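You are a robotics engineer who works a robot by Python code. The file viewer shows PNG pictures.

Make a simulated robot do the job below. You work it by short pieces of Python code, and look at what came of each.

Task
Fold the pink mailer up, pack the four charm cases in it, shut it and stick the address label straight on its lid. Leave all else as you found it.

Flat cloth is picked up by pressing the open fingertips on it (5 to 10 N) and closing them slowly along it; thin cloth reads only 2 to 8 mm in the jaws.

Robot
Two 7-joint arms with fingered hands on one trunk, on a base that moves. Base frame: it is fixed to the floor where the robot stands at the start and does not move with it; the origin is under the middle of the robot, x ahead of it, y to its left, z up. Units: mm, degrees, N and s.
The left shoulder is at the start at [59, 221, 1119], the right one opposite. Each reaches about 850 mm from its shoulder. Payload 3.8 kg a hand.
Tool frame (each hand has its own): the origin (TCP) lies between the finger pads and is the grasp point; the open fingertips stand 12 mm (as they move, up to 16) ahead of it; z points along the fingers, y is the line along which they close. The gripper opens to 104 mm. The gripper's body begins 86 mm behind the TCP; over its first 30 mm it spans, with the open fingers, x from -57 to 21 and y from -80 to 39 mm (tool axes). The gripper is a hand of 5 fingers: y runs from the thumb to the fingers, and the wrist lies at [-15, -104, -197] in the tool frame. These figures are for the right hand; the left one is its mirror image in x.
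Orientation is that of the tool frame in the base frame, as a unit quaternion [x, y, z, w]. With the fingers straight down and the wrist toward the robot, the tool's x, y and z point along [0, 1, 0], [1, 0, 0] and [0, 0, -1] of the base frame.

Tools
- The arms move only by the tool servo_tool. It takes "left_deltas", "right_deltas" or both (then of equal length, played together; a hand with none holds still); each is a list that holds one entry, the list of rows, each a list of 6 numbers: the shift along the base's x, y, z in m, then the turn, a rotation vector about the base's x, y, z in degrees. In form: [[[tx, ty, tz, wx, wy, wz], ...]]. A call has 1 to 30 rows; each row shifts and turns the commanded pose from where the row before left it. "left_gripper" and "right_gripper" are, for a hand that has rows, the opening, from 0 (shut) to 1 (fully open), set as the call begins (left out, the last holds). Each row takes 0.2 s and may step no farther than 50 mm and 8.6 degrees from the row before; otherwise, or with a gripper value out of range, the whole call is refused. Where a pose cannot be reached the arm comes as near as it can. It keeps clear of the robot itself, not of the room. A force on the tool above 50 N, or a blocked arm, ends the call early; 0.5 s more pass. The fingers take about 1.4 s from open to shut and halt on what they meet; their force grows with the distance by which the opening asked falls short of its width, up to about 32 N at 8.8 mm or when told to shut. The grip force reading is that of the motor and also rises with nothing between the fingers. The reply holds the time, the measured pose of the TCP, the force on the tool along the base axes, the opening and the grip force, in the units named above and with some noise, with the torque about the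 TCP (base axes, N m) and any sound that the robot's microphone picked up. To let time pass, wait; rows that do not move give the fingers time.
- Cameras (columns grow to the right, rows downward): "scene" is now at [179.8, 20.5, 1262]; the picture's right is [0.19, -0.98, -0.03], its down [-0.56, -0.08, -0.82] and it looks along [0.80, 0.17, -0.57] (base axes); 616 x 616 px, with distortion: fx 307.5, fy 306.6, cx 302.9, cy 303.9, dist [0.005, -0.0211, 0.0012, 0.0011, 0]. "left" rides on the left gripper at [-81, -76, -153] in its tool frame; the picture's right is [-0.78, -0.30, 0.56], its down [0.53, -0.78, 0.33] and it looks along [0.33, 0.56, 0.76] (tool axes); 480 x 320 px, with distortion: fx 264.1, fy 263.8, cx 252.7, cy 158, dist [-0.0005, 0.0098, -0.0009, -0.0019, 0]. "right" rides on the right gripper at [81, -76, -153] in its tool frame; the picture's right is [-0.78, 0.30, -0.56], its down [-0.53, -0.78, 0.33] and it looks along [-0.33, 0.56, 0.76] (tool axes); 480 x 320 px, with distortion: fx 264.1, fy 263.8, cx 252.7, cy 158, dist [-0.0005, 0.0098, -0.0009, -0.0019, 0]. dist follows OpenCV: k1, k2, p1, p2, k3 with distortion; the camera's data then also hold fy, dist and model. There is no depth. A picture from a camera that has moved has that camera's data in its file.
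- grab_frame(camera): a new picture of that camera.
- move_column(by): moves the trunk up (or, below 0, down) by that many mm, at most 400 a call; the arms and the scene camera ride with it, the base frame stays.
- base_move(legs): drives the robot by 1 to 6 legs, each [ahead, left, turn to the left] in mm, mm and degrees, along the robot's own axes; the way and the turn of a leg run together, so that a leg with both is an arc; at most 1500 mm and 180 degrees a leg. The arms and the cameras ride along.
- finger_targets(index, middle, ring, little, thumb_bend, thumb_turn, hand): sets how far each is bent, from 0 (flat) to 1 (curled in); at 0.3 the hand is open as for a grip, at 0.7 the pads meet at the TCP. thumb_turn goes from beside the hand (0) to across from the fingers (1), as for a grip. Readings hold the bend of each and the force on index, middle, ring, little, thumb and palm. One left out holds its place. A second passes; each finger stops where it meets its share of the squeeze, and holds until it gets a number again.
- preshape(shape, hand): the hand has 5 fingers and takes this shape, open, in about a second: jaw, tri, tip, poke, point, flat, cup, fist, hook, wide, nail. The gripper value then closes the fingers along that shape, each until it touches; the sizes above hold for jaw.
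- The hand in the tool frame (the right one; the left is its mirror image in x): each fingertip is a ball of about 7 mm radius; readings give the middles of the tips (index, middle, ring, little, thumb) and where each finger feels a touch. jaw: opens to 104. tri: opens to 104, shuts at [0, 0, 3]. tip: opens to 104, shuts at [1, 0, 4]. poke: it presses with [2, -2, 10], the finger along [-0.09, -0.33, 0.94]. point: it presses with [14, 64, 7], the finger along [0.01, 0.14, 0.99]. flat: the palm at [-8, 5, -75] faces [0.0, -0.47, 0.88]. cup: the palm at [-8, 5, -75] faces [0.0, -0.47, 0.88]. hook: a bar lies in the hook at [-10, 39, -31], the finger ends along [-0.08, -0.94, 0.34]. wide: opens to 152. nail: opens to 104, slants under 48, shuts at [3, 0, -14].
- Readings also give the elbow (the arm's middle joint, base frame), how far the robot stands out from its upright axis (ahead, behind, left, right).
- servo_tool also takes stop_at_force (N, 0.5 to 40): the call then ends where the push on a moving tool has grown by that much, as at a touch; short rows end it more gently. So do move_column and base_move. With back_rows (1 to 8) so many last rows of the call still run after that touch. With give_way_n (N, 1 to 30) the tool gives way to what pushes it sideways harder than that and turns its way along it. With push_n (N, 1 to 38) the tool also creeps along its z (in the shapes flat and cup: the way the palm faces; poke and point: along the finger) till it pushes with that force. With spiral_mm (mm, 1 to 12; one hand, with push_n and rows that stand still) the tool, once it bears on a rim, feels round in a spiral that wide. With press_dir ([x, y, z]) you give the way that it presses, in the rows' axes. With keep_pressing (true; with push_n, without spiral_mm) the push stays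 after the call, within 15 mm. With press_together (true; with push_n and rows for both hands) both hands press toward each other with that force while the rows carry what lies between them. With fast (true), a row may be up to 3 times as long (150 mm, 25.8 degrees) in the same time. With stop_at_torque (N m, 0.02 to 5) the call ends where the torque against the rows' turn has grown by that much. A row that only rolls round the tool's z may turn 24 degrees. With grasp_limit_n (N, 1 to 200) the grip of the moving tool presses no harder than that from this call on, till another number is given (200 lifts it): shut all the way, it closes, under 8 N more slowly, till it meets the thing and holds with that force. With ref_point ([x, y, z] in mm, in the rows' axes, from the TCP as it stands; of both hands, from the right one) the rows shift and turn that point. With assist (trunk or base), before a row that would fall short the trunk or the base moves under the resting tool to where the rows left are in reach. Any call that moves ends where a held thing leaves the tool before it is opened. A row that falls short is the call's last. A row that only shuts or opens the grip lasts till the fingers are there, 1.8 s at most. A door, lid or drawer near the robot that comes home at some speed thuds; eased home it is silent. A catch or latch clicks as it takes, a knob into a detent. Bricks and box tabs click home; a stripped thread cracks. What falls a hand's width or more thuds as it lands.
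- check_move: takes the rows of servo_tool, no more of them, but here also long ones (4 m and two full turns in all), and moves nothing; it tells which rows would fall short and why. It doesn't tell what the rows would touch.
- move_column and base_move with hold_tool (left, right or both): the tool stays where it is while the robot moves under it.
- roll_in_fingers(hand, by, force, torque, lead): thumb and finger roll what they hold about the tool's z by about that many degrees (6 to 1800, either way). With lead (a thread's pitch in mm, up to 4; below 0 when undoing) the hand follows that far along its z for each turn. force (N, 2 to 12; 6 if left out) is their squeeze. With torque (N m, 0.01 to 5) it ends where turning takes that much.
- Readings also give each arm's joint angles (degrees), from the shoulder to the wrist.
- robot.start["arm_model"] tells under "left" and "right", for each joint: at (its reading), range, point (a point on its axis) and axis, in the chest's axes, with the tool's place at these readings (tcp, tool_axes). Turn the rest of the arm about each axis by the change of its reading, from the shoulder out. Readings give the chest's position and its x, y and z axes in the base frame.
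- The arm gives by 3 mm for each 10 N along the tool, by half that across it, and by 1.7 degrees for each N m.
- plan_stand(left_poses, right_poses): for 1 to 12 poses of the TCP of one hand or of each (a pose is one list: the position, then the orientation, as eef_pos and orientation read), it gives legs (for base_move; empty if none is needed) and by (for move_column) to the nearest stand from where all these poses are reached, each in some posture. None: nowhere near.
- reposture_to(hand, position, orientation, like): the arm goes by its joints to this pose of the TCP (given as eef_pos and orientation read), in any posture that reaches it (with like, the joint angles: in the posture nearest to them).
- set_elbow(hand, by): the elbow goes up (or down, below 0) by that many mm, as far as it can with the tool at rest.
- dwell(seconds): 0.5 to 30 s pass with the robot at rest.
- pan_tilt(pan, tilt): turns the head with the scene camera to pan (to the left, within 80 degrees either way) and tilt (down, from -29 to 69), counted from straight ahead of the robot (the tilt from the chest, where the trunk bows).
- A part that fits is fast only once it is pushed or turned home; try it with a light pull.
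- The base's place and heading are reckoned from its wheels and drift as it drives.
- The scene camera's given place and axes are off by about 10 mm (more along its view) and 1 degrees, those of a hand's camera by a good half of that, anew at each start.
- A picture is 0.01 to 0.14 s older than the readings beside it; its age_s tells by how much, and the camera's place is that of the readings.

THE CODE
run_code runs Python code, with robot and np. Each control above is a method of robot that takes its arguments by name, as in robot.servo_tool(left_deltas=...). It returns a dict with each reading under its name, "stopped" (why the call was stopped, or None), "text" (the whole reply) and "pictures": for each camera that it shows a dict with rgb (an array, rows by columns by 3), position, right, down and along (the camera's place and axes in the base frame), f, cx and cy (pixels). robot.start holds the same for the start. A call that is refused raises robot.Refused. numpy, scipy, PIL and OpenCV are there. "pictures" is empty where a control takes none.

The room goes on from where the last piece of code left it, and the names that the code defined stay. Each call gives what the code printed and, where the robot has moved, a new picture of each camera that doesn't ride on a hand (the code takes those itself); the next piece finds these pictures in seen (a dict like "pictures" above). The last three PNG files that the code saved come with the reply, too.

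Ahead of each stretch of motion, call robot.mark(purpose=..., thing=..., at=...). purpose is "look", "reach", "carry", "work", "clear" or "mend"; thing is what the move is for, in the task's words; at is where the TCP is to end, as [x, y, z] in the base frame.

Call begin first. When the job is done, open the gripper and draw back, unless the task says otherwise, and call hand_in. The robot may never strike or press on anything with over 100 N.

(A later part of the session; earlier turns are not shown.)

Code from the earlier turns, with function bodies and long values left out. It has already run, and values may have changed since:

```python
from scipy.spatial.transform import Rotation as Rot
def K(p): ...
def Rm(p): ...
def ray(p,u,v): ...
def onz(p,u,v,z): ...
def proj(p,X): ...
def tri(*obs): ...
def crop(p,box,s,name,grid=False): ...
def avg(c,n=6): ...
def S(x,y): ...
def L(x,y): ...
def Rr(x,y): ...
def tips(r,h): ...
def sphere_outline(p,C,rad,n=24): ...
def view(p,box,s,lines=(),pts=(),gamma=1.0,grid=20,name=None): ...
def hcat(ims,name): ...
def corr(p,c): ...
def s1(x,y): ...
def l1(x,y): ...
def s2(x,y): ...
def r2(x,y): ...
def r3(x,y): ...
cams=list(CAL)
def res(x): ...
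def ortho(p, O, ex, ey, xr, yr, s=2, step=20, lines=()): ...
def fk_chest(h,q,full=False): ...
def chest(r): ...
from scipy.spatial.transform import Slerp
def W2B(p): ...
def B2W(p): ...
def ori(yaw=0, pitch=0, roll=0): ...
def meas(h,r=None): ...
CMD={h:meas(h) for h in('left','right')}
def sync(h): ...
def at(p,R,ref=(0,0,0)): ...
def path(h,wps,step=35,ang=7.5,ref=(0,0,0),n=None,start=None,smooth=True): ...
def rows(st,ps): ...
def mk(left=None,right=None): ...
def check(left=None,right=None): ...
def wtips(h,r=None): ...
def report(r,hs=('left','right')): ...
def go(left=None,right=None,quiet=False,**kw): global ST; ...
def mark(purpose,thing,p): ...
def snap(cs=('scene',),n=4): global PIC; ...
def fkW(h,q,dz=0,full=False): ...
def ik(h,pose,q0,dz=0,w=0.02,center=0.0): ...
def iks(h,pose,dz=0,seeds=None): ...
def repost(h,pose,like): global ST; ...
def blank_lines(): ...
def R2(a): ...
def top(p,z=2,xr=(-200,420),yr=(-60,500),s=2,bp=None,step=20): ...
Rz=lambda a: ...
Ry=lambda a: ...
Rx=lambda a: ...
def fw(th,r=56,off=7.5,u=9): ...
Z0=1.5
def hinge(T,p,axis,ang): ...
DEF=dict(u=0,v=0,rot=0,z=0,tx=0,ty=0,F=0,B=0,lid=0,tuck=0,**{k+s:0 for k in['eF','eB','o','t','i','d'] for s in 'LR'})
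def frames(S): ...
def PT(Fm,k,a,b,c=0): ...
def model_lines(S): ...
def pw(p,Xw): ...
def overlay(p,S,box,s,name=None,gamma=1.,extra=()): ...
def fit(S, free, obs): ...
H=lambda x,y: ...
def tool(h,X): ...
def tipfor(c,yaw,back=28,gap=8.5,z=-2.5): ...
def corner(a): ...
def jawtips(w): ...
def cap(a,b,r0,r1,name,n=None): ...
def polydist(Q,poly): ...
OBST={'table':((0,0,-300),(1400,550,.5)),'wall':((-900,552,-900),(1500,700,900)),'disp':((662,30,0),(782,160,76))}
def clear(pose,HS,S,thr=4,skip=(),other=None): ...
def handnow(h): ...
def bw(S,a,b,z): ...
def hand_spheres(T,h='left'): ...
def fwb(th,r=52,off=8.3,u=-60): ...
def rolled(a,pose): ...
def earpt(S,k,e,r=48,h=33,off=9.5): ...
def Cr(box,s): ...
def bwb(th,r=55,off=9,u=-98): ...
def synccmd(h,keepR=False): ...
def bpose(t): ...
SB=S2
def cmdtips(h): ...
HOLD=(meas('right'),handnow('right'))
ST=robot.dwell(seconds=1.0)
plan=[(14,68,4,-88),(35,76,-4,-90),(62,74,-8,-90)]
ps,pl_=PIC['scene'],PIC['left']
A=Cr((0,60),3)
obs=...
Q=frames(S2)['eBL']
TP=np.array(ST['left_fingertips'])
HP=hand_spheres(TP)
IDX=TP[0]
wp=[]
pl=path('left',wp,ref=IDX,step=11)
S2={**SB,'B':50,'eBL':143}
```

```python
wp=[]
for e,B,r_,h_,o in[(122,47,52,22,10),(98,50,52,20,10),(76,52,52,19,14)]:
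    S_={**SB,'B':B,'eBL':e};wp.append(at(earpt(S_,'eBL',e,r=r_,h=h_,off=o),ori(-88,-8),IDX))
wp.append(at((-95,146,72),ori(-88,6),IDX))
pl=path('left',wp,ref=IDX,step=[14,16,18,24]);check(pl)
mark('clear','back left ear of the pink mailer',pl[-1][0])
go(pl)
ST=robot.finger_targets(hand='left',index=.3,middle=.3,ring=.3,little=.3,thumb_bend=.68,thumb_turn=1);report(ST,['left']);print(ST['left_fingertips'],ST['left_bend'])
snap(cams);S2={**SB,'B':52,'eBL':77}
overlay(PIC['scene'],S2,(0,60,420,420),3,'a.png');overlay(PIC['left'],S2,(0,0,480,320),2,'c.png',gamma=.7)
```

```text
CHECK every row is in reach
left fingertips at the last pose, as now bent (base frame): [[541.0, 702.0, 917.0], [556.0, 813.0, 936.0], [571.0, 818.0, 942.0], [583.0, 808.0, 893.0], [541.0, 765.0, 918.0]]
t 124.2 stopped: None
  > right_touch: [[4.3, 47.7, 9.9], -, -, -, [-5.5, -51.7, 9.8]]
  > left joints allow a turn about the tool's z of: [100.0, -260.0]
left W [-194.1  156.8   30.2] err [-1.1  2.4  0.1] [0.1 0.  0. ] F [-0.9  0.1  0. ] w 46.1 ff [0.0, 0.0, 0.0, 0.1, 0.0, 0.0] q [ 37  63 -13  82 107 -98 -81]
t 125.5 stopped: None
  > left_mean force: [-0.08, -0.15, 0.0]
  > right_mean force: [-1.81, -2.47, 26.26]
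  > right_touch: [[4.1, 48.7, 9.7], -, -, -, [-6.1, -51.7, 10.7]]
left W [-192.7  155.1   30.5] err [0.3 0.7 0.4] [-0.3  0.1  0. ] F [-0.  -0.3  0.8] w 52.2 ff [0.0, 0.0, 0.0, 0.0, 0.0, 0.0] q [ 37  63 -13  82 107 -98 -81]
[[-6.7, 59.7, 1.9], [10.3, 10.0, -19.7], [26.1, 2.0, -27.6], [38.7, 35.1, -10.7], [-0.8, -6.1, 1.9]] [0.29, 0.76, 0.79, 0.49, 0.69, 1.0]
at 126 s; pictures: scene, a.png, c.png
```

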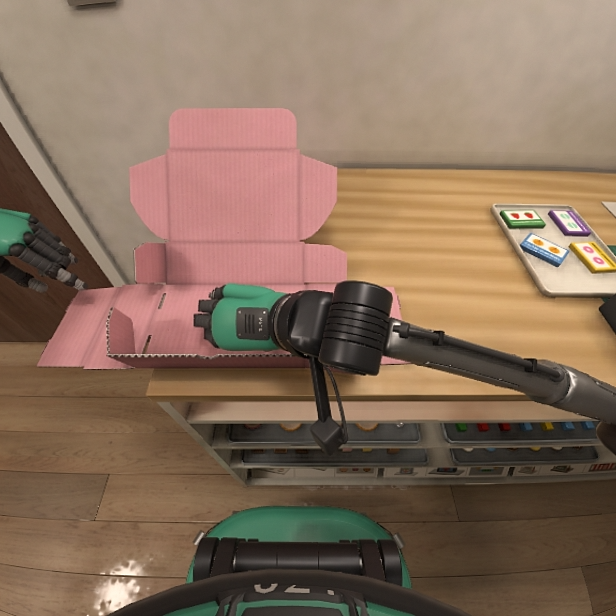

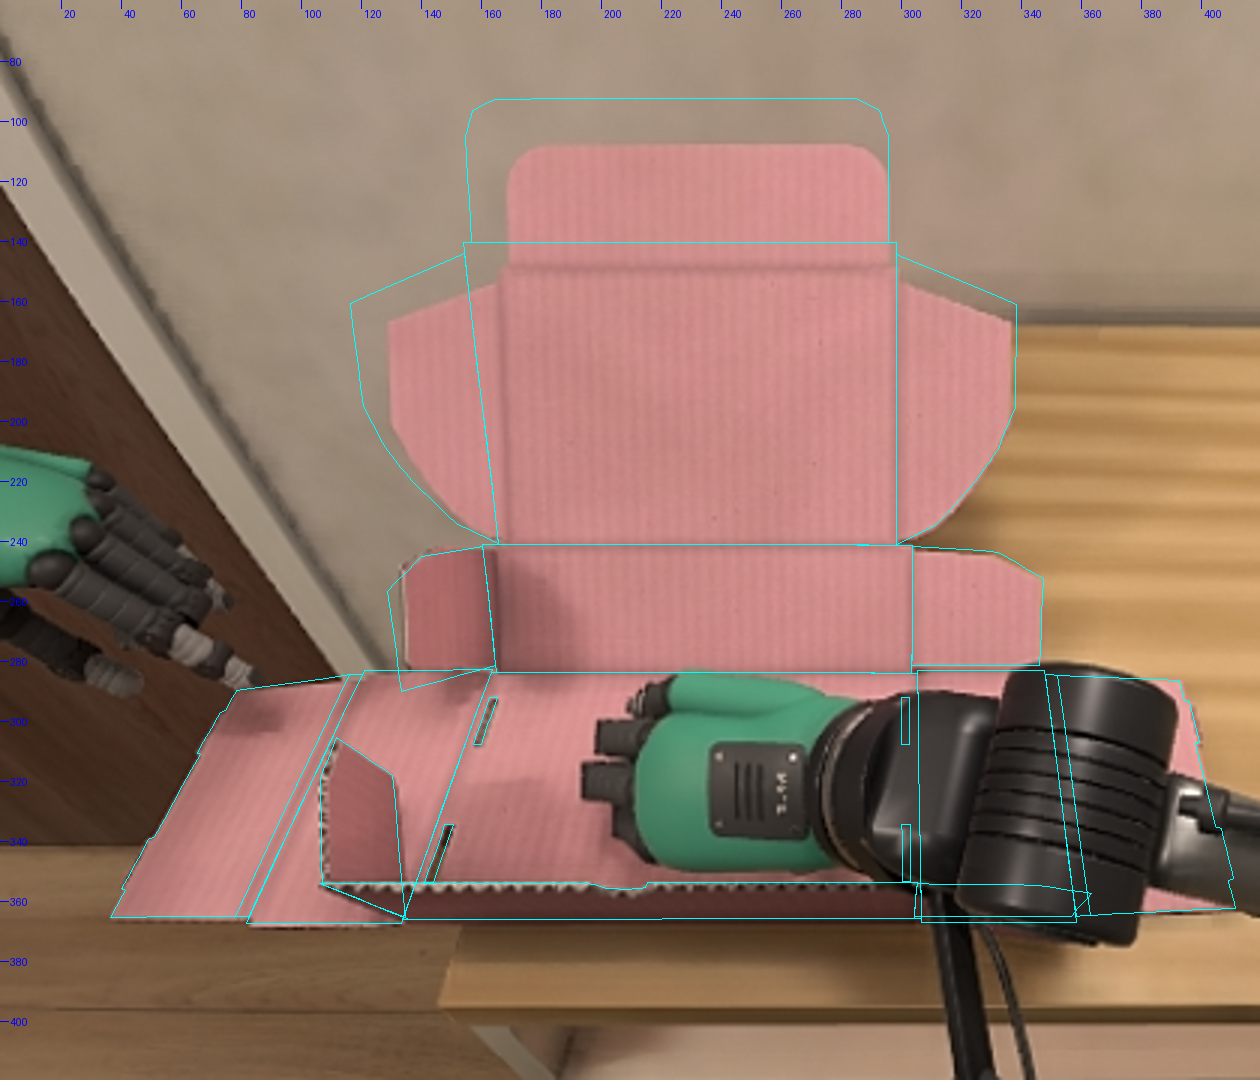

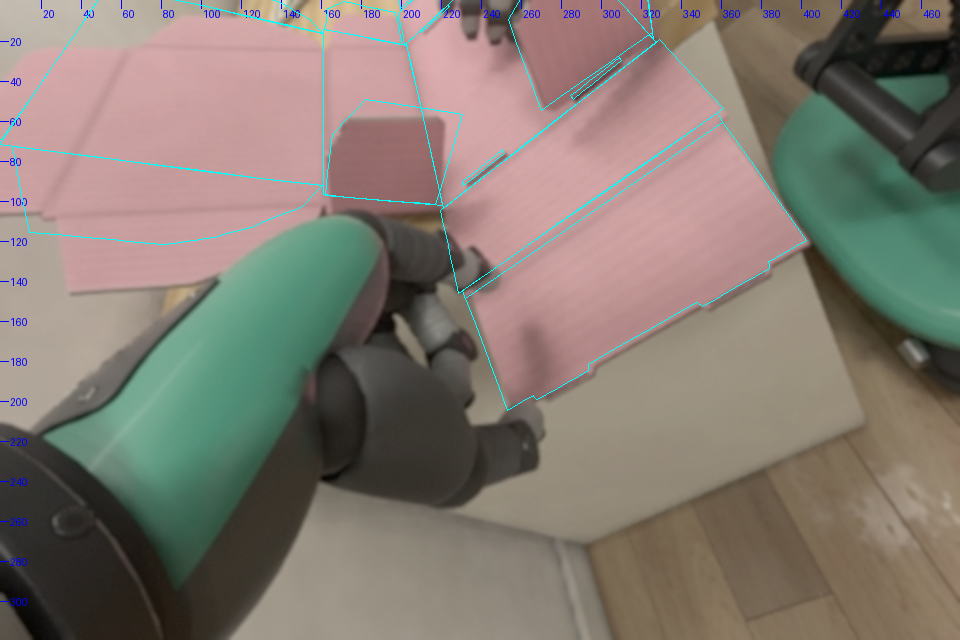

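```python
ps,pl_=PIC['scene'],PIC['left'];A=Cr((0,60),3)
obs=[(ps,'floor',-109,55,*A(495,699)),(ps,'floor',-109,24,*A(479,744)),(ps,'floor',-109,-24,*A(451,825)),(ps,'iR',257.5,68,*A(1180,680)),(ps,'F',-112.5,-142.5,*A(322,884)),
(ps,'lid',-104,141.5,*A(502,543)),(ps,'lid',104,141.5,*A(893,544)),(ps,'dL',-163,258,*A(388,323)),(ps,'dR',163,258,*A(1011,323)),(ps,'eBR',182,124,*A(1039,580)),(ps,'tuck',0,349,*A(698,144)),(ps,'lid',0,285,*A(698,267)),
(ps,'eBL',-182,77,*A(408,665)),(ps,'eBL',-182,124,*A(403,566)),(pl_,'eBL',-182,77,*H(443,119)),(pl_,'eBL',-182,124,*H(350,119)),
(pl_,'floor',-109,55,*H(468,186)),(pl_,'iL',-257.5,68,*H(508,409)),(pl_,'dL',-163,258,*H(70,293)),(pl_,'lid',-104,141.5,*H(324,206)),(pl_,'lid',-104,285,*H(42,218))]
SB=fit({**SB,'B':44,'eBL':77},['u','v','rot','B','lid','tuck','eBL','F','iL'],obs)
overlay(ps,SB,(0,60,420,420),3,'a.png')
def lidpose(S,a=75,b=264,roll=50,back=0,c=0):
    T=frames(S)['lid'];s_,c_=np.sin(np.radians(roll)),np.cos(np.radians(roll))
    z=np.array([-s_,-c_,0]);y=np.array([0,0,-1.]);R=T[:3,:3]@np.array([np.cross(y,z),y,z]).T
    return (PT({'l':T},'l',a,b,c)-back*R[:,2],R)
HRo=hand_spheres(jawtips(60),'right');HRc=hand_spheres(jawtips(3),'right')
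for B in(SB['B'],65,85):
    S_={**SB,'B':B};po=lidpose(S_);print(B,po[0].round(),clear(po,HRo,S_,thr=10));iks('right',po,seeds=[ST['right_joint angles']])
iks('right',lidpose(SB,back=65),seeds=[ST['right_joint angles']])
```

```text
rms 1.26 {'u': 87.4, 'v': 113.0, 'rot': 0.5, 'B': 43.0, 'lid': -1.9, 'tuck': 1.1, 'eBL': 76.6, 'F': 74.7, 'iL': -7.4}
43.04831640504425 [160. 329. 129.] {}
   [ 92  10 -64  41  99 -82  62] 0.0 elbow [441.  45. 241.]
65 [161. 271. 173.] {}
   [ 87  32 -63  87  87 -67  78] 0.0 elbow [546.  12. 222.]
85 [162. 207. 191.] {}
   [ 77  42 -57 116  65 -61  88] 0.0 elbow [592. -25. 194.]
   [101   1 -60  11  98 -89  46] 4.2 elbow [394.  46. 288.]
at 126 s; pictures: a.png
```

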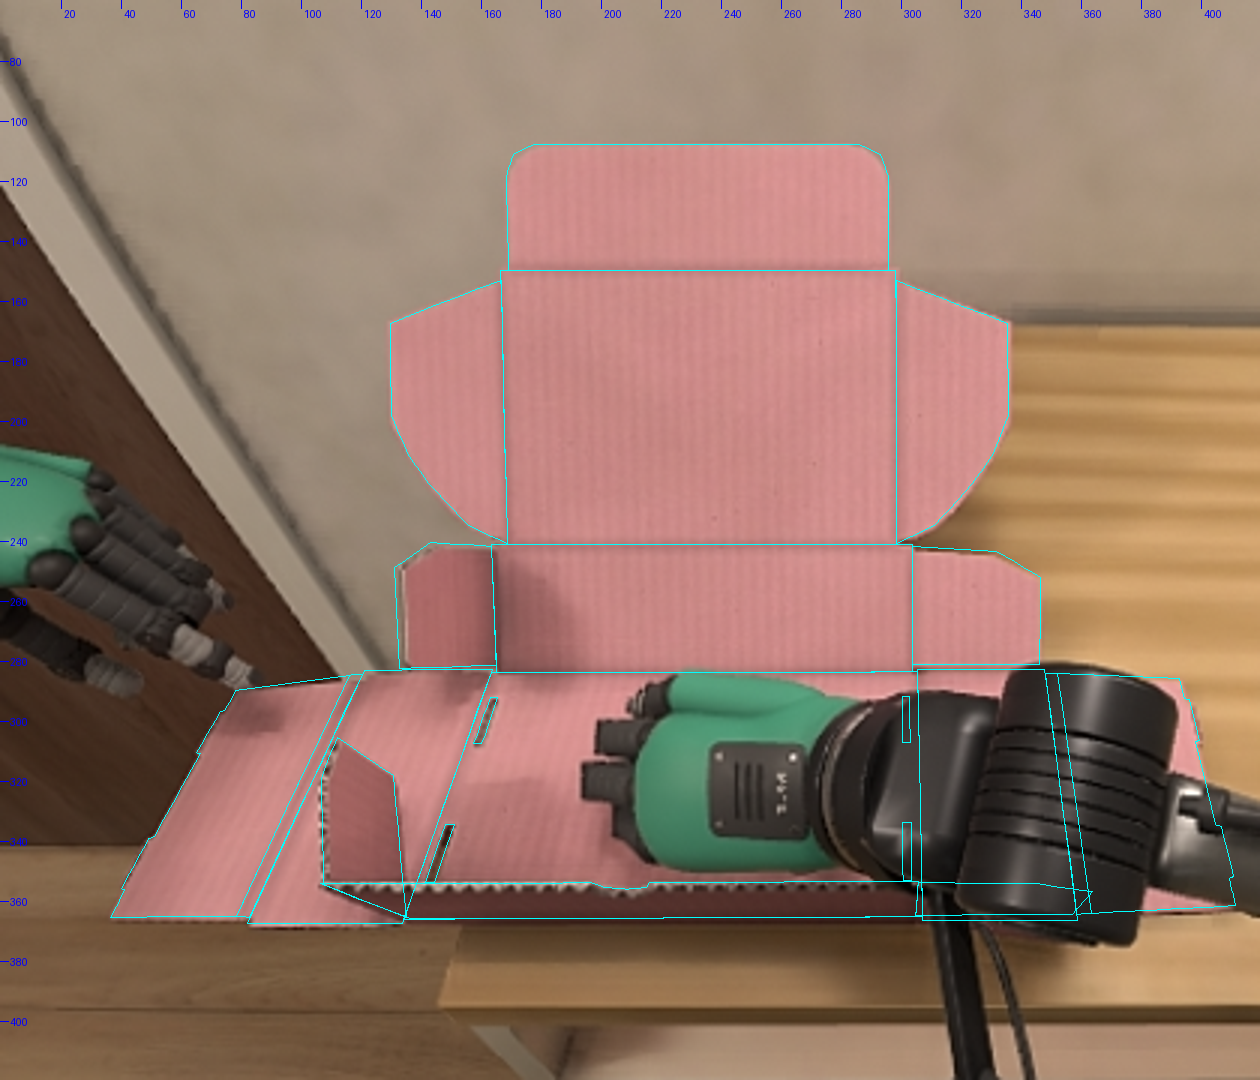

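```python
synccmd('right')
HR=handnow('right')
Rc_=CMD['right'][1];pc=CMD['right'][0]
pre=lidpose(SB,a=182,b=262);grip=lidpose(SB)
Rm_=Slerp([0,1],Rot.from_matrix([Rc_,pre[1]]))
pr=path('right',[(np.r_[pc[:2]+[2,4],45],Rc_),(np.array([175,125,115.]),Rm_(.2).as_matrix()),(np.array([272,240,140.]),Rm_(.72).as_matrix()),pre,lidpose(SB,a=130,b=263),grip],step=[25,35,35,30,28,18])
for po in pr:print(clear(po,HRo,SB,thr=8,skip=('floor','table')),end=' ')
TS=np.array([[-6,59,3],[11,59,4],[28,60,0],[43,57,-19],[0,-8,2.]]);HS_=hand_spheres(TS);FT=np.array([2,59,3.5])
def sidept(S,g,th,r=120,off=10,v=0):
    t=np.radians(th);return bw(S,g*(115.5+r*np.cos(t)+off*np.sin(t)),v,1.5+r*np.sin(t)-off*np.cos(t))
RL=lambda p:ori(-90+SB['rot'],p)
pl=path('left',[at((-190,130,50),RL(45),FT),at((-205,116,0),RL(80),FT),at((-190,115,-32),RL(88),FT),at(sidept(SB,-1,-10,v=2),RL(88),FT)],ref=FT,step=[25,22,16,16])
print()
for po in pl:print(clear(po,HS_,SB,thr=8),end=' ')
print(len(pr),len(pl));check(pl,pr)
```

```text
right cmd-meas [  0.1   1.8 -14.3] resid 1.5
{} {} {} {} {} {} {} {} {} {} {} {} {} {} {} {} {} {} {'dR': ('indextip', 5.1)} {'dR': ('indextip', 4.3)} {} {} {} {} {} {} {} {} 
{} {} {} {} {} {} {} {} {} {} {} {} {} {} {'iL': ('middle', 7.4)} 28 15
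CHECK left hand would fall short: row 7, 8, 9, 10, 11, 12 (row 7: joint 5, 6 at its end (1 is at the shoulder); short by 13.0 mm and 7.0 degrees; the last pose is in reach with the trunk moved by -150.0 mm; with assist the robot looks for a place from which the rows are in reach)
left fingertips at the last pose, as now bent (base frame): [[505.0, 745.0, 822.0], [518.0, 771.0, 773.0], [533.0, 780.0, 765.0], [548.0, 765.0, 798.0], [510.0, 749.0, 756.0]]
right fingertips at the last pose, as now bent (base frame): [[794.0, 477.0, 946.0], [788.0, 470.0, 939.0], [782.0, 456.0, 932.0], [784.0, 435.0, 928.0], [731.0, 461.0, 1009.0]]
at 126 s; pictures: scene
```

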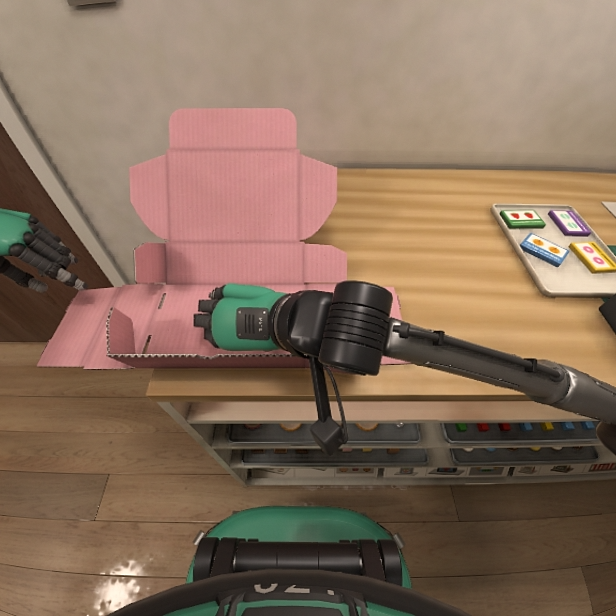

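```python
RL=lambda p,y=-90:ori(y+SB['rot'],p)
pl=path('left',[at((-188,135,48),RL(40,-78),FT),at((-204,118,0),RL(66,-66),FT),at((-190,115,-38),RL(74,-62),FT),at(sidept(SB,-1,-13,v=2,r=126),RL(74,-62),FT)],ref=FT,step=[25,22,16,16])
for po in pl:print(clear(po,HS_,SB,thr=8),end=' ')
ph1=[(0,124,74,-63),(15,122,73,-66),(30,120,72,-70),(45,120,71,-75),(60,120,70,-80),(75,120,69,-85),(89,120,68,-88)]
w1=[at(sidept(SB,-1,t,r=r_,v=2),RL(p_,y_),FT) for t,r_,p_,y_ in ph1]
print()
for (t,*_),po in zip(ph1,w1):print(t,clear(po,HS_,{**SB,'oL':t,'B':75,'iL':-5},thr=6))
def innerpt(S,s,phi,r,v=2,off=9.5,o=90):
    g=-1 if s=='L' else 1;t=min(90,phi*.6)
    S_={**S,'o'+s:o,'t'+s:t,'i'+s:phi-t};return PT(frames(S_),'i'+s,g*(191.5+r),v,-off),S_
ph2=[(15,44,67),(35,43,62),(60,42,48),(90,41,34),(110,46,20),(127,54,9)]
w2=[]
for phi,r_,p_ in ph2:
    X,S_=innerpt({**SB,'B':85,'eFL':90,'eBL':90,'F':82},'L',phi,r_);po=at(X,RL(p_,-90 if phi>20 else -89),FT);w2.append(po)
    th=po[0]+po[1]@TS[4];print(phi,(X-bw(SB,0,0,0)).round(),'thumb',(th-bw(SB,0,0,0)).round(),clear(po,HS_,S_,thr=4))
check(pl+w1+w2)
```

```text
{} {} {} {} {} {} {} {} {} {} {} {} {} {} 
0 {'iL': ('index', -8.4)}
15 {'iL': ('middletip', -7.4)}
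30 {'iL': ('middle', -5.2)}
45 {'iL': ('indextip', -2.9)}
60 {'iL': ('indextip', -2.6)}
75 {'iL': ('indextip', -2.1)}
89 {'iL': ('middletip', -1.9)}
15 [-112.    1.  122.] thumb [-140.   -2.   61.] {'iL': ('middletip', 1.3)}
35 [-96.   1. 118.] thumb [-129.   -1.   59.] {'iL': ('middletip', 1.1)}
60 [-80.   1. 105.] thumb [-126.   -1.   57.] {'oL': ('thumbtip', 2.1), 'iL': ('middletip', 1.1)}
90 [-69.   1.  84.] thumb [-126.   -1.   48.] {'oL': ('thumbtip', 1.7), 'iL': ('middletip', 1.2)}
110 [-63.   1.  67.] thumb [-127.   -1.   45.] {'oL': ('thumbtip', 2.7), 'iL': ('middletip', 1.2)}
127 [-60.   1.  48.] thumb [-127.   -1.   39.] {'oL': ('thumbtip', 2.9), 'iL': ('middletip', 1.3)}
CHECK every row is in reach
left fingertips at the last pose, as now bent (base frame): [[529.0, 573.0, 900.0], [538.0, 628.0, 913.0], [552.0, 639.0, 919.0], [570.0, 606.0, 908.0], [525.0, 638.0, 890.0]]
at 126 s; pictures: scene
```

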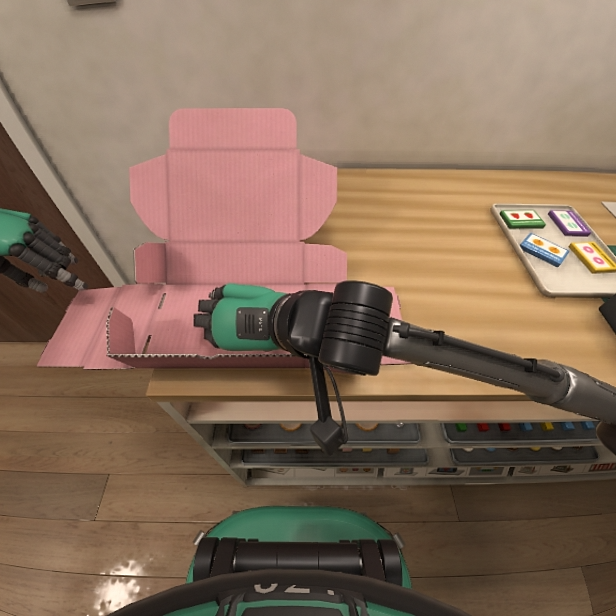

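```python
pre=lidpose(SB,a=192,b=262)
pr=path('right',[(np.r_[pc[:2]+[2,4],45],Rc_),(np.array([178,125,115.]),Rm_(.2).as_matrix()),(np.array([285,245,140.]),Rm_(.72).as_matrix()),pre,lidpose(SB,a=135,b=263),grip],step=[25,38,38,32,30,20])
pl=path('left',[at((-188,140,48),RL(40,-78),FT),at((-204,132,0),RL(66,-66),FT),at((-190,132,-40),RL(74,-62),FT),at(sidept(SB,-1,-15,v=20,r=126),RL(74,-62),FT)],ref=FT,step=[25,22,16,16],n=len(pr))
print(len(pr),len(pl),[clear(po,HRo,SB,thr=8,skip=('floor','table')) for po in pr if clear(po,HRo,SB,thr=8,skip=('floor','table'))]);check(pl,pr)
mark('reach','lid of the pink mailer',grip[0])
go(pl,pr,right_gripper=0.4)
print(wtips('left').round(1),ST['left_fingertips'],ST['right_fingertips'])
snap(cams)
overlay(PIC['scene'],SB,(0,60,460,420),3,'a.png');overlay(PIC['right'],SB,(0,0,480,320),2,'b.png',gamma=.7);overlay(PIC['left'],SB,(0,0,480,320),2,'c.png',gamma=.7)
```

```text
28 28 []
CHECK every row is in reach
left fingertips at the last pose, as now bent (base frame): [[524.0, 747.0, 811.0], [516.0, 784.0, 769.0], [524.0, 801.0, 763.0], [549.0, 789.0, 790.0], [517.0, 765.0, 748.0]]
right fingertips at the last pose, as now bent (base frame): [[794.0, 477.0, 946.0], [788.0, 470.0, 939.0], [782.0, 456.0, 932.0], [784.0, 435.0, 928.0], [731.0, 461.0, 1009.0]]
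t 126.6 stopped: stopped in row 3 (right hand): the held thing left the tool; the commanded pose is now the measured one
  > left joints allow a turn about the tool's z of: [90.0, -270.0]
  > right joints allow a turn about the tool's z of: [110.0, -220.0]
  > stopped in row 3 (right hand): the held thing left the tool; the commanded pose is now the measured one
left W [-204.2  151.3   30. ] err [-40.5  31.6 126.5] [-17.2  60.3 -22.2] F [ 0.8  0.5 -0.3] w 54.4 ff [0.0, 0.0, 0.0, 0.0, 0.0, 0.0] q [ 32  64  -9  79 112 -98 -84]
right W [122.8 103.9  35. ] err [ -37.6 -225.1  -93.8] [106.1 -32.1 102.5] F [0.8 0.2 0.8] w 59.9 ff [0.1, 0.0, 0.0, 0.0, 0.0, 0.0] q [ 55  33 -66 132  33 -64 -19]
[[-145.7  149.3   39.4]
 [-162.7  164.4   40.9]
 [-174.   178.7   44.1]
 [-154.9  196.3   60.1]
 [-212.8  150.5   24.6]] [[-5.7, 58.9, 2.7], [10.4, 43.6, -2.0], [25.5, 34.1, -7.2], [41.9, 57.1, -18.7], [-0.3, -9.6, 3.5]] [[6.9, 37.3, 4.1], [-10.8, 36.6, 4.2], [-27.0, 37.9, 0.9], [-43.5, 39.1, -12.4], [-0.4, -36.4, 3.5]]
at 127 s; pictures: scene, a.png, b.png, c.png
```

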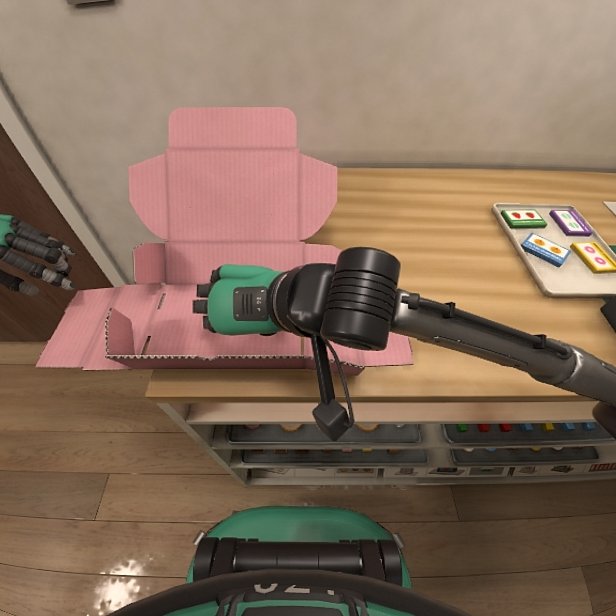

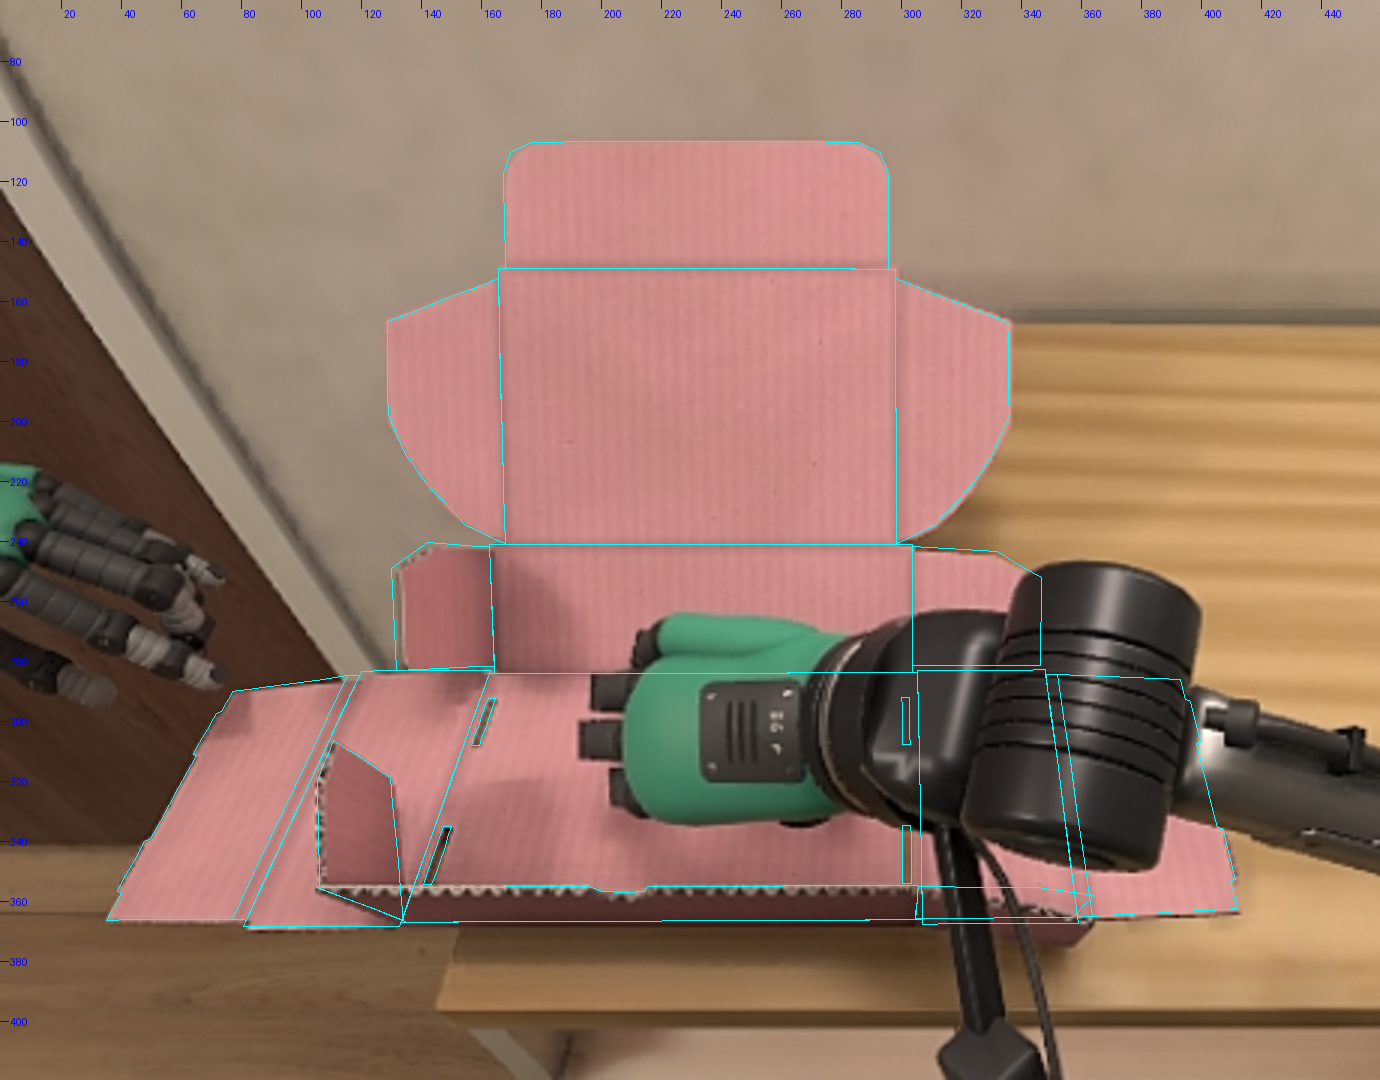

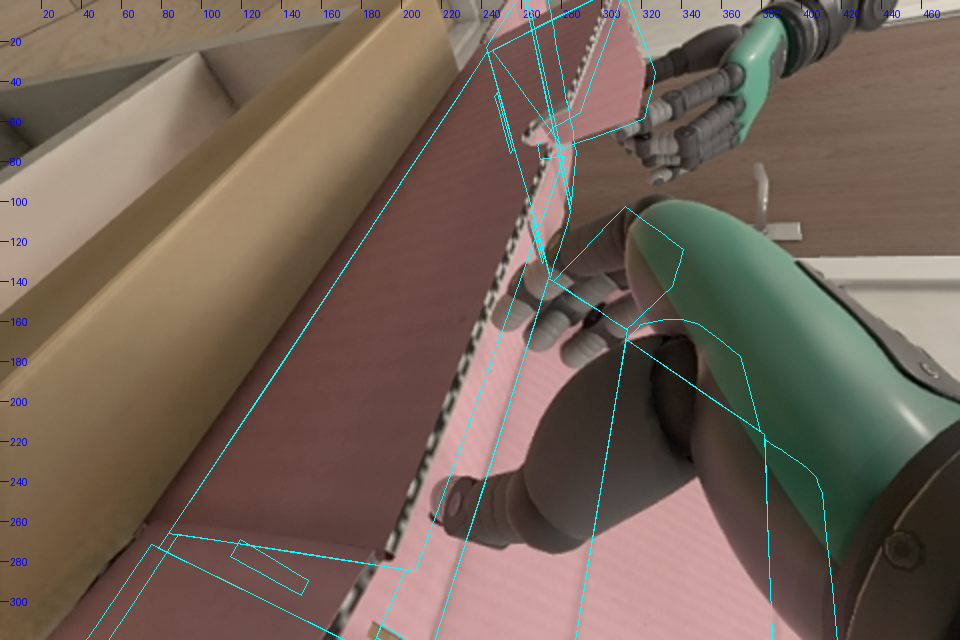

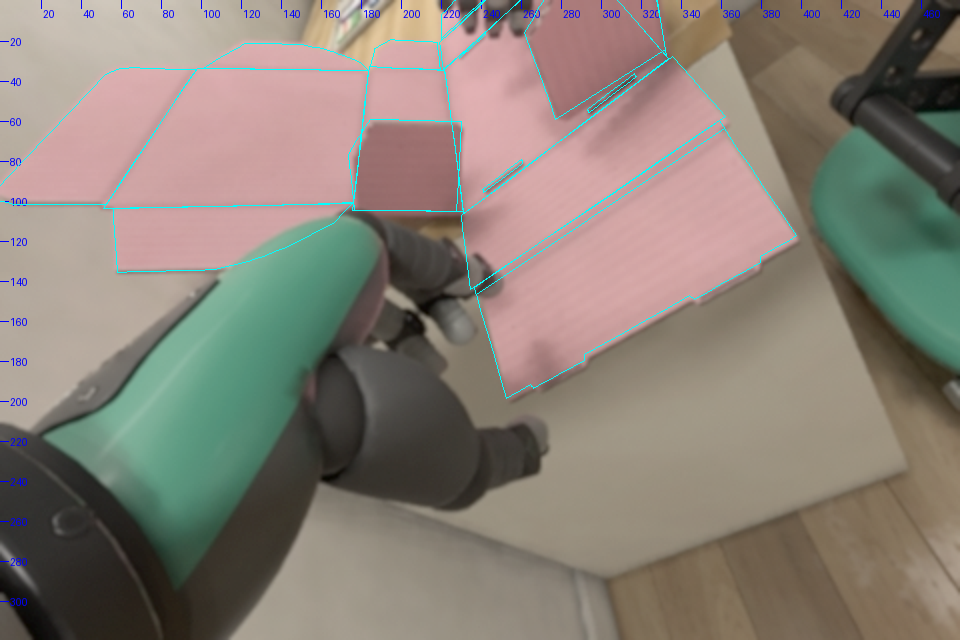

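```python
sync('left');sync('right')
pr=path('right',[(np.array([172,122,112.]),Rm_(.2).as_matrix()),(np.array([285,245,140.]),Rm_(.72).as_matrix()),pre,lidpose(SB,a=135,b=263),grip],step=[32,38,32,30,20])
pl=path('left',[at((-188,140,48),RL(40,-78),FT),at((-204,132,0),RL(66,-66),FT),at((-190,132,-40),RL(74,-62),FT),at(sidept(SB,-1,-15,v=20,r=126),RL(74,-62),FT)],ref=FT,step=[25,22,16,16],n=len(pr))
print(len(pr),len(pl),[clear(po,HRo,SB,thr=8,skip=('floor','table')) for po in pr if clear(po,HRo,SB,thr=8,skip=('floor','table'))]);check(pl,pr)
go(pl,pr)
print(wtips('left').round(1),ST['left_fingertips'],ST['right_fingertips'])
snap(cams)
overlay(PIC['scene'],SB,(0,60,460,420),3,'a.png');overlay(PIC['right'],SB,(0,0,480,320),2,'b.png',gamma=.7);overlay(PIC['left'],SB,(0,0,480,320),2,'c.png',gamma=.7)
```

```text
26 26 []
CHECK every row is in reach
left fingertips at the last pose, as now bent (base frame): [[523.0, 746.0, 811.0], [531.0, 763.0, 797.0], [539.0, 778.0, 789.0], [550.0, 792.0, 815.0], [516.0, 765.0, 744.0]]
right fingertips at the last pose, as now bent (base frame): [[791.0, 482.0, 953.0], [783.0, 469.0, 944.0], [778.0, 455.0, 937.0], [779.0, 436.0, 933.0], [741.0, 470.0, 1006.0]]
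t 133.0 stopped: None
  > left joints allow a turn about the tool's z of: [20.0, -130.0]
  > right joints allow a turn about the tool's z of: [10.0, -80.0]
left W [-165.4  119.1  -94.8] err [-1.7 -0.6  1.7] [-0.2  0.4 -0.3] F [-0.1  0.5  0.2] w 54.1 ff [0.0, 0.0, 0.0, 0.0, 0.0, 0.1] q [  14   34   11   46  143 -104 -114]
right W [161.  329.3 128.3] err [ 0.5  0.4 -0.5] [-0.2 -0.1  0. ] F [-0.6  1.   0.6] w 61.0 ff [0.0, 0.0, 0.0, 0.0, 0.0, 0.1] q [ 83   3 -33  42  70 -93  61]
[[-145.8  123.2  -39.1]
 [-152.7  138.9  -39.4]
 [-163.5  150.7  -37.4]
 [-186.8  155.2  -34.8]
 [-164.7  119.2 -105. ]] [[-5.7, 58.9, 2.7], [11.4, 59.0, 4.1], [26.9, 59.8, -0.3], [41.9, 57.1, -18.7], [-0.3, -9.6, 3.5]] [[6.9, 37.3, 4.1], [-10.8, 36.6, 4.2], [-27.0, 37.9, 0.9], [-43.5, 39.1, -12.4], [0.3, -38.3, 2.6]]
at 133 s; pictures: scene, a.png, b.png, c.png
```

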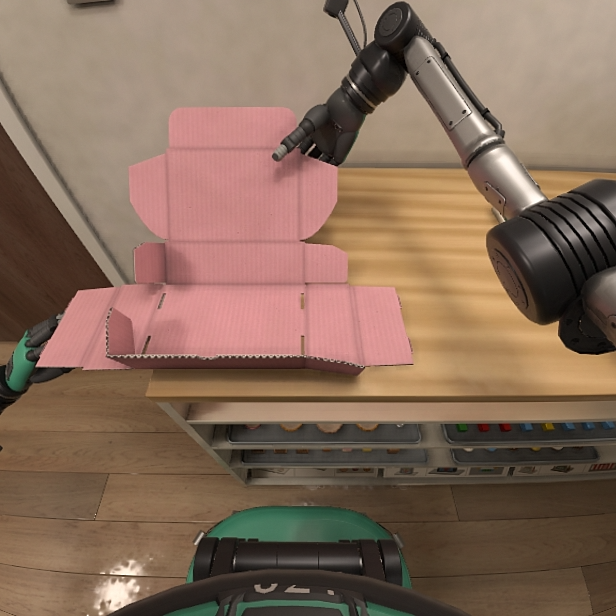

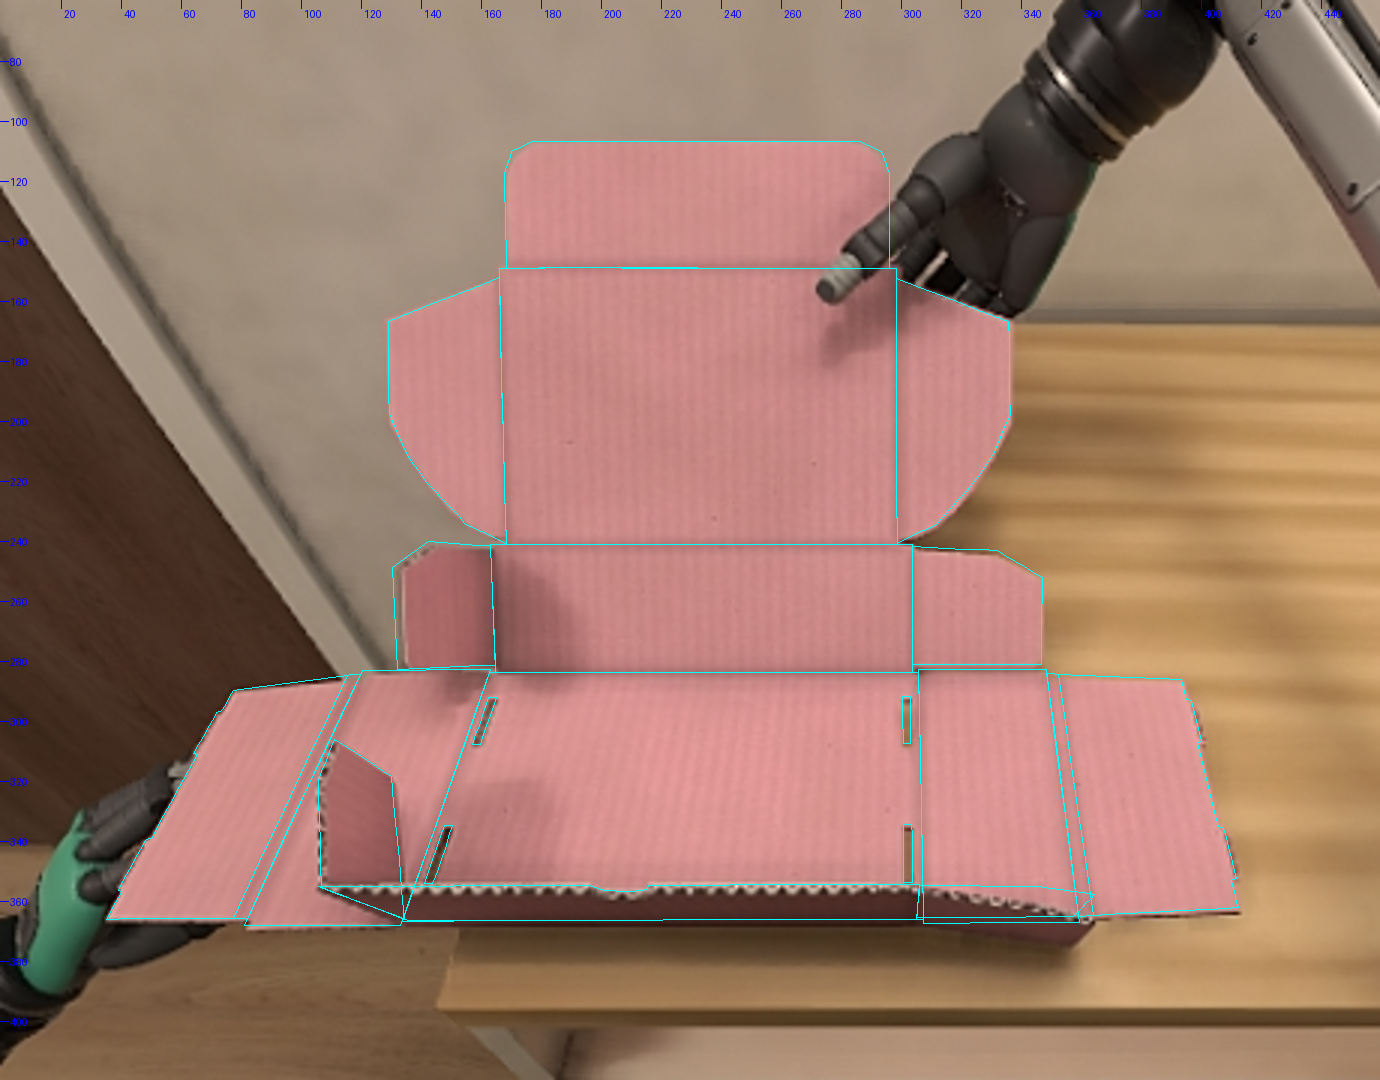

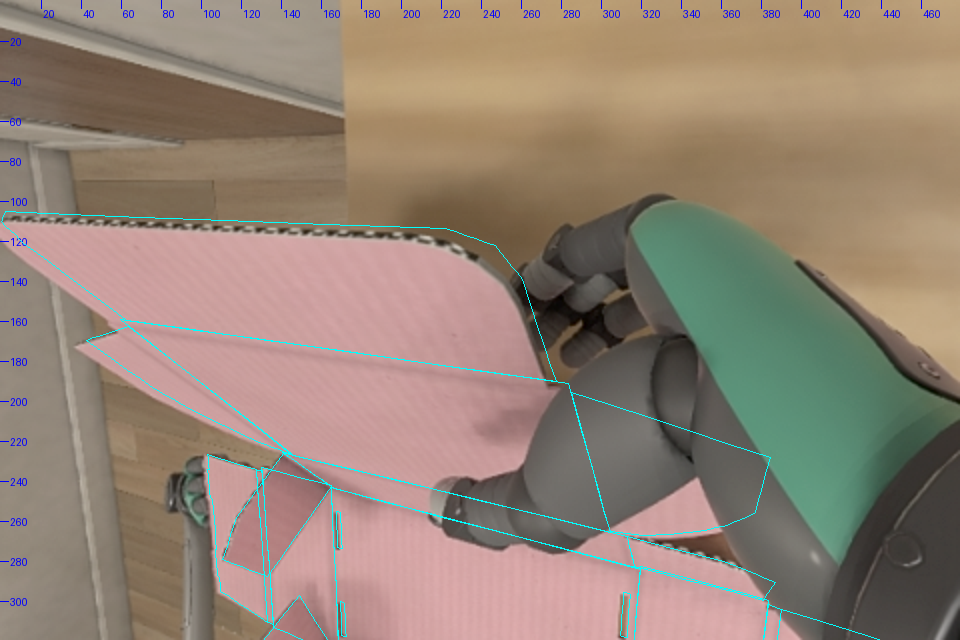

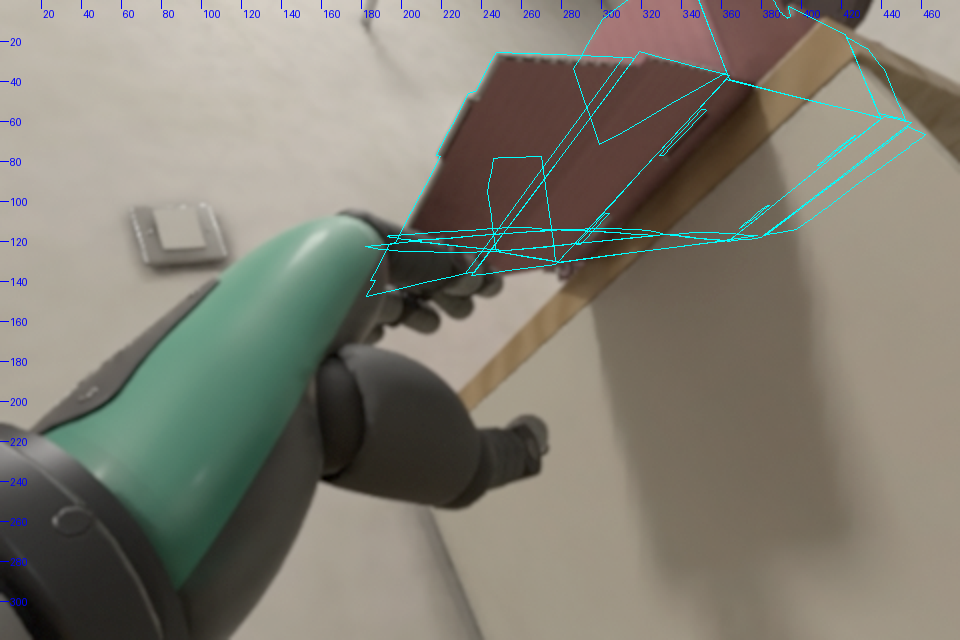

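```python
print(OBST, DEF, Z0)
snap(('scene','left','right'))
overlay(PIC['scene'],SB,(150,200,616,616),2,'a.png')
overlay(PIC['left'],SB,(0,0,480,320),2,'b.png')
overlay(PIC['right'],SB,(0,0,480,320),2,'c.png')
```

```text
{'table': ((0, 0, -300), (1400, 550, 0.5)), 'wall': ((-900, 552, -900), (1500, 700, 900)), 'disp': ((662, 30, 0), (782, 160, 76))} {'u': 0, 'v': 0, 'rot': 0, 'z': 0, 'tx': 0, 'ty': 0, 'F': 0, 'B': 0, 'lid': 0, 'tuck': 0, 'eFL': 0, 'eFR': 0, 'eBL': 0, 'eBR': 0, 'oL': 0, 'oR': 0, 'tL': 0, 'tR': 0, 'iL': 0, 'iR': 0, 'dL': 0, 'dR': 0} 1.5
at 133 s; pictures: a.png, b.png, c.png
```

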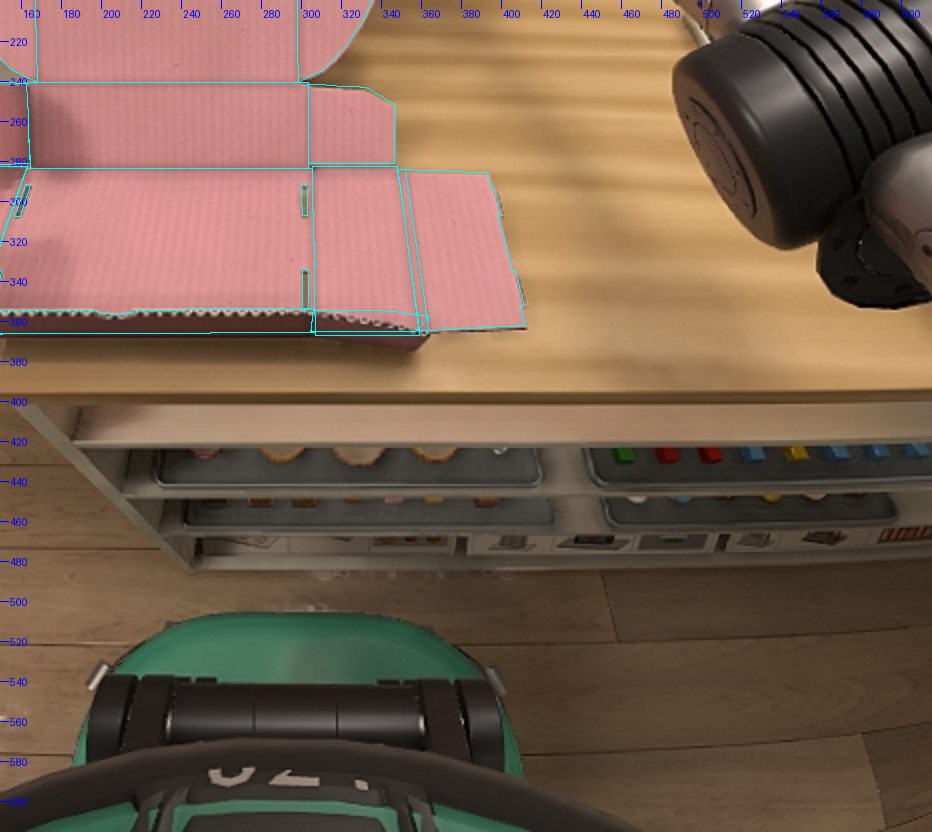

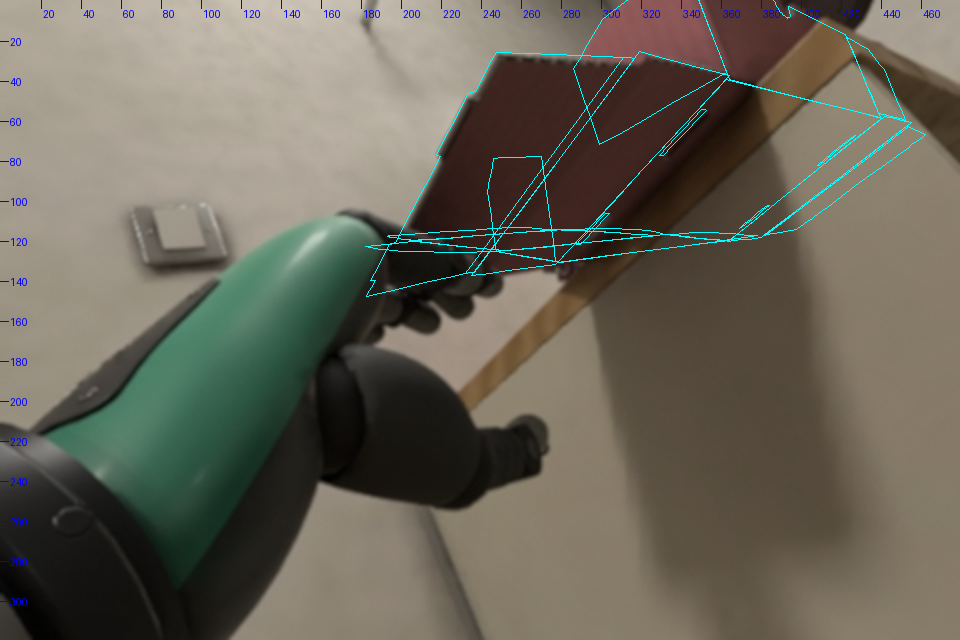

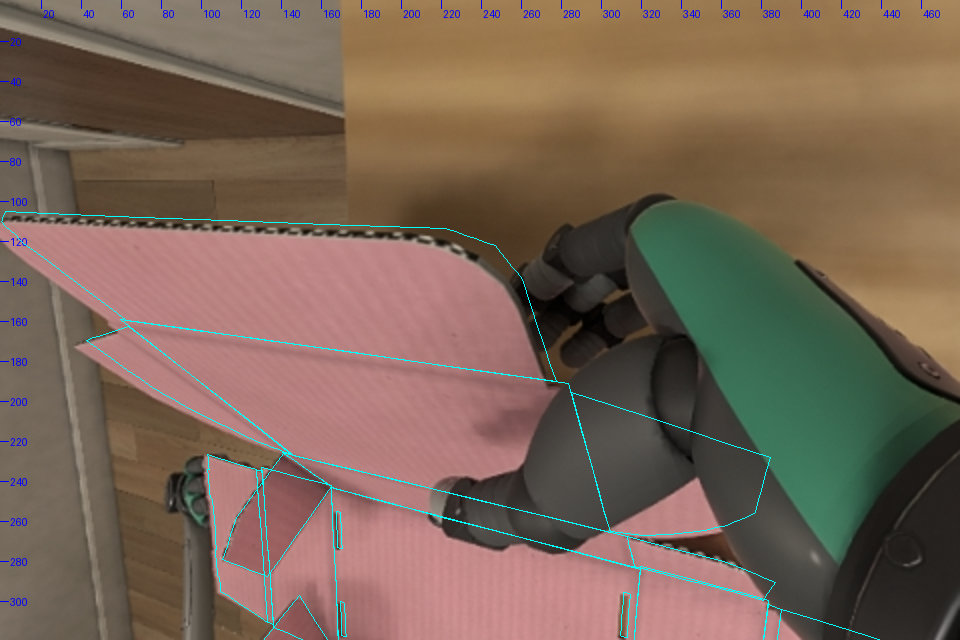

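```python
overlay(PIC['scene'],SB,(0,0,616,420),2,'a.png')
print(CMD['right'][0],lidpose(SB)[0])
sw=path('right',[lidpose({**SB,'B':B}) for B in (50,57,64,70,78,85)],step=20,ang=5)
print(len(sw));check(right=sw)
print(wtips('right').round(1))
print(ST['right_fingertips'])
```

```text
[160.44316751 328.98203578 128.8160428 ] [160.44316751 328.98203578 128.8160428 ]
9
CHECK every row is in reach
right fingertips at the last pose, as now bent (base frame): [[682.0, 466.0, 1039.0], [682.0, 455.0, 1027.0], [683.0, 442.0, 1017.0], [688.0, 423.0, 1012.0], [608.0, 451.0, 1045.0]]
[[153.2 355.7 101.8]
 [164.6 345.1  93.5]
 [177.6 338.3  85.7]
 [198.4 336.2  82.2]
 [159.  303.2 156.3]]
[[6.9, 37.3, 4.1], [-10.8, 36.6, 4.2], [-27.0, 37.9, 0.9], [-43.5, 39.1, -12.4], [0.3, -38.3, 2.6]]
at 133 s; pictures: scene, a.png
```

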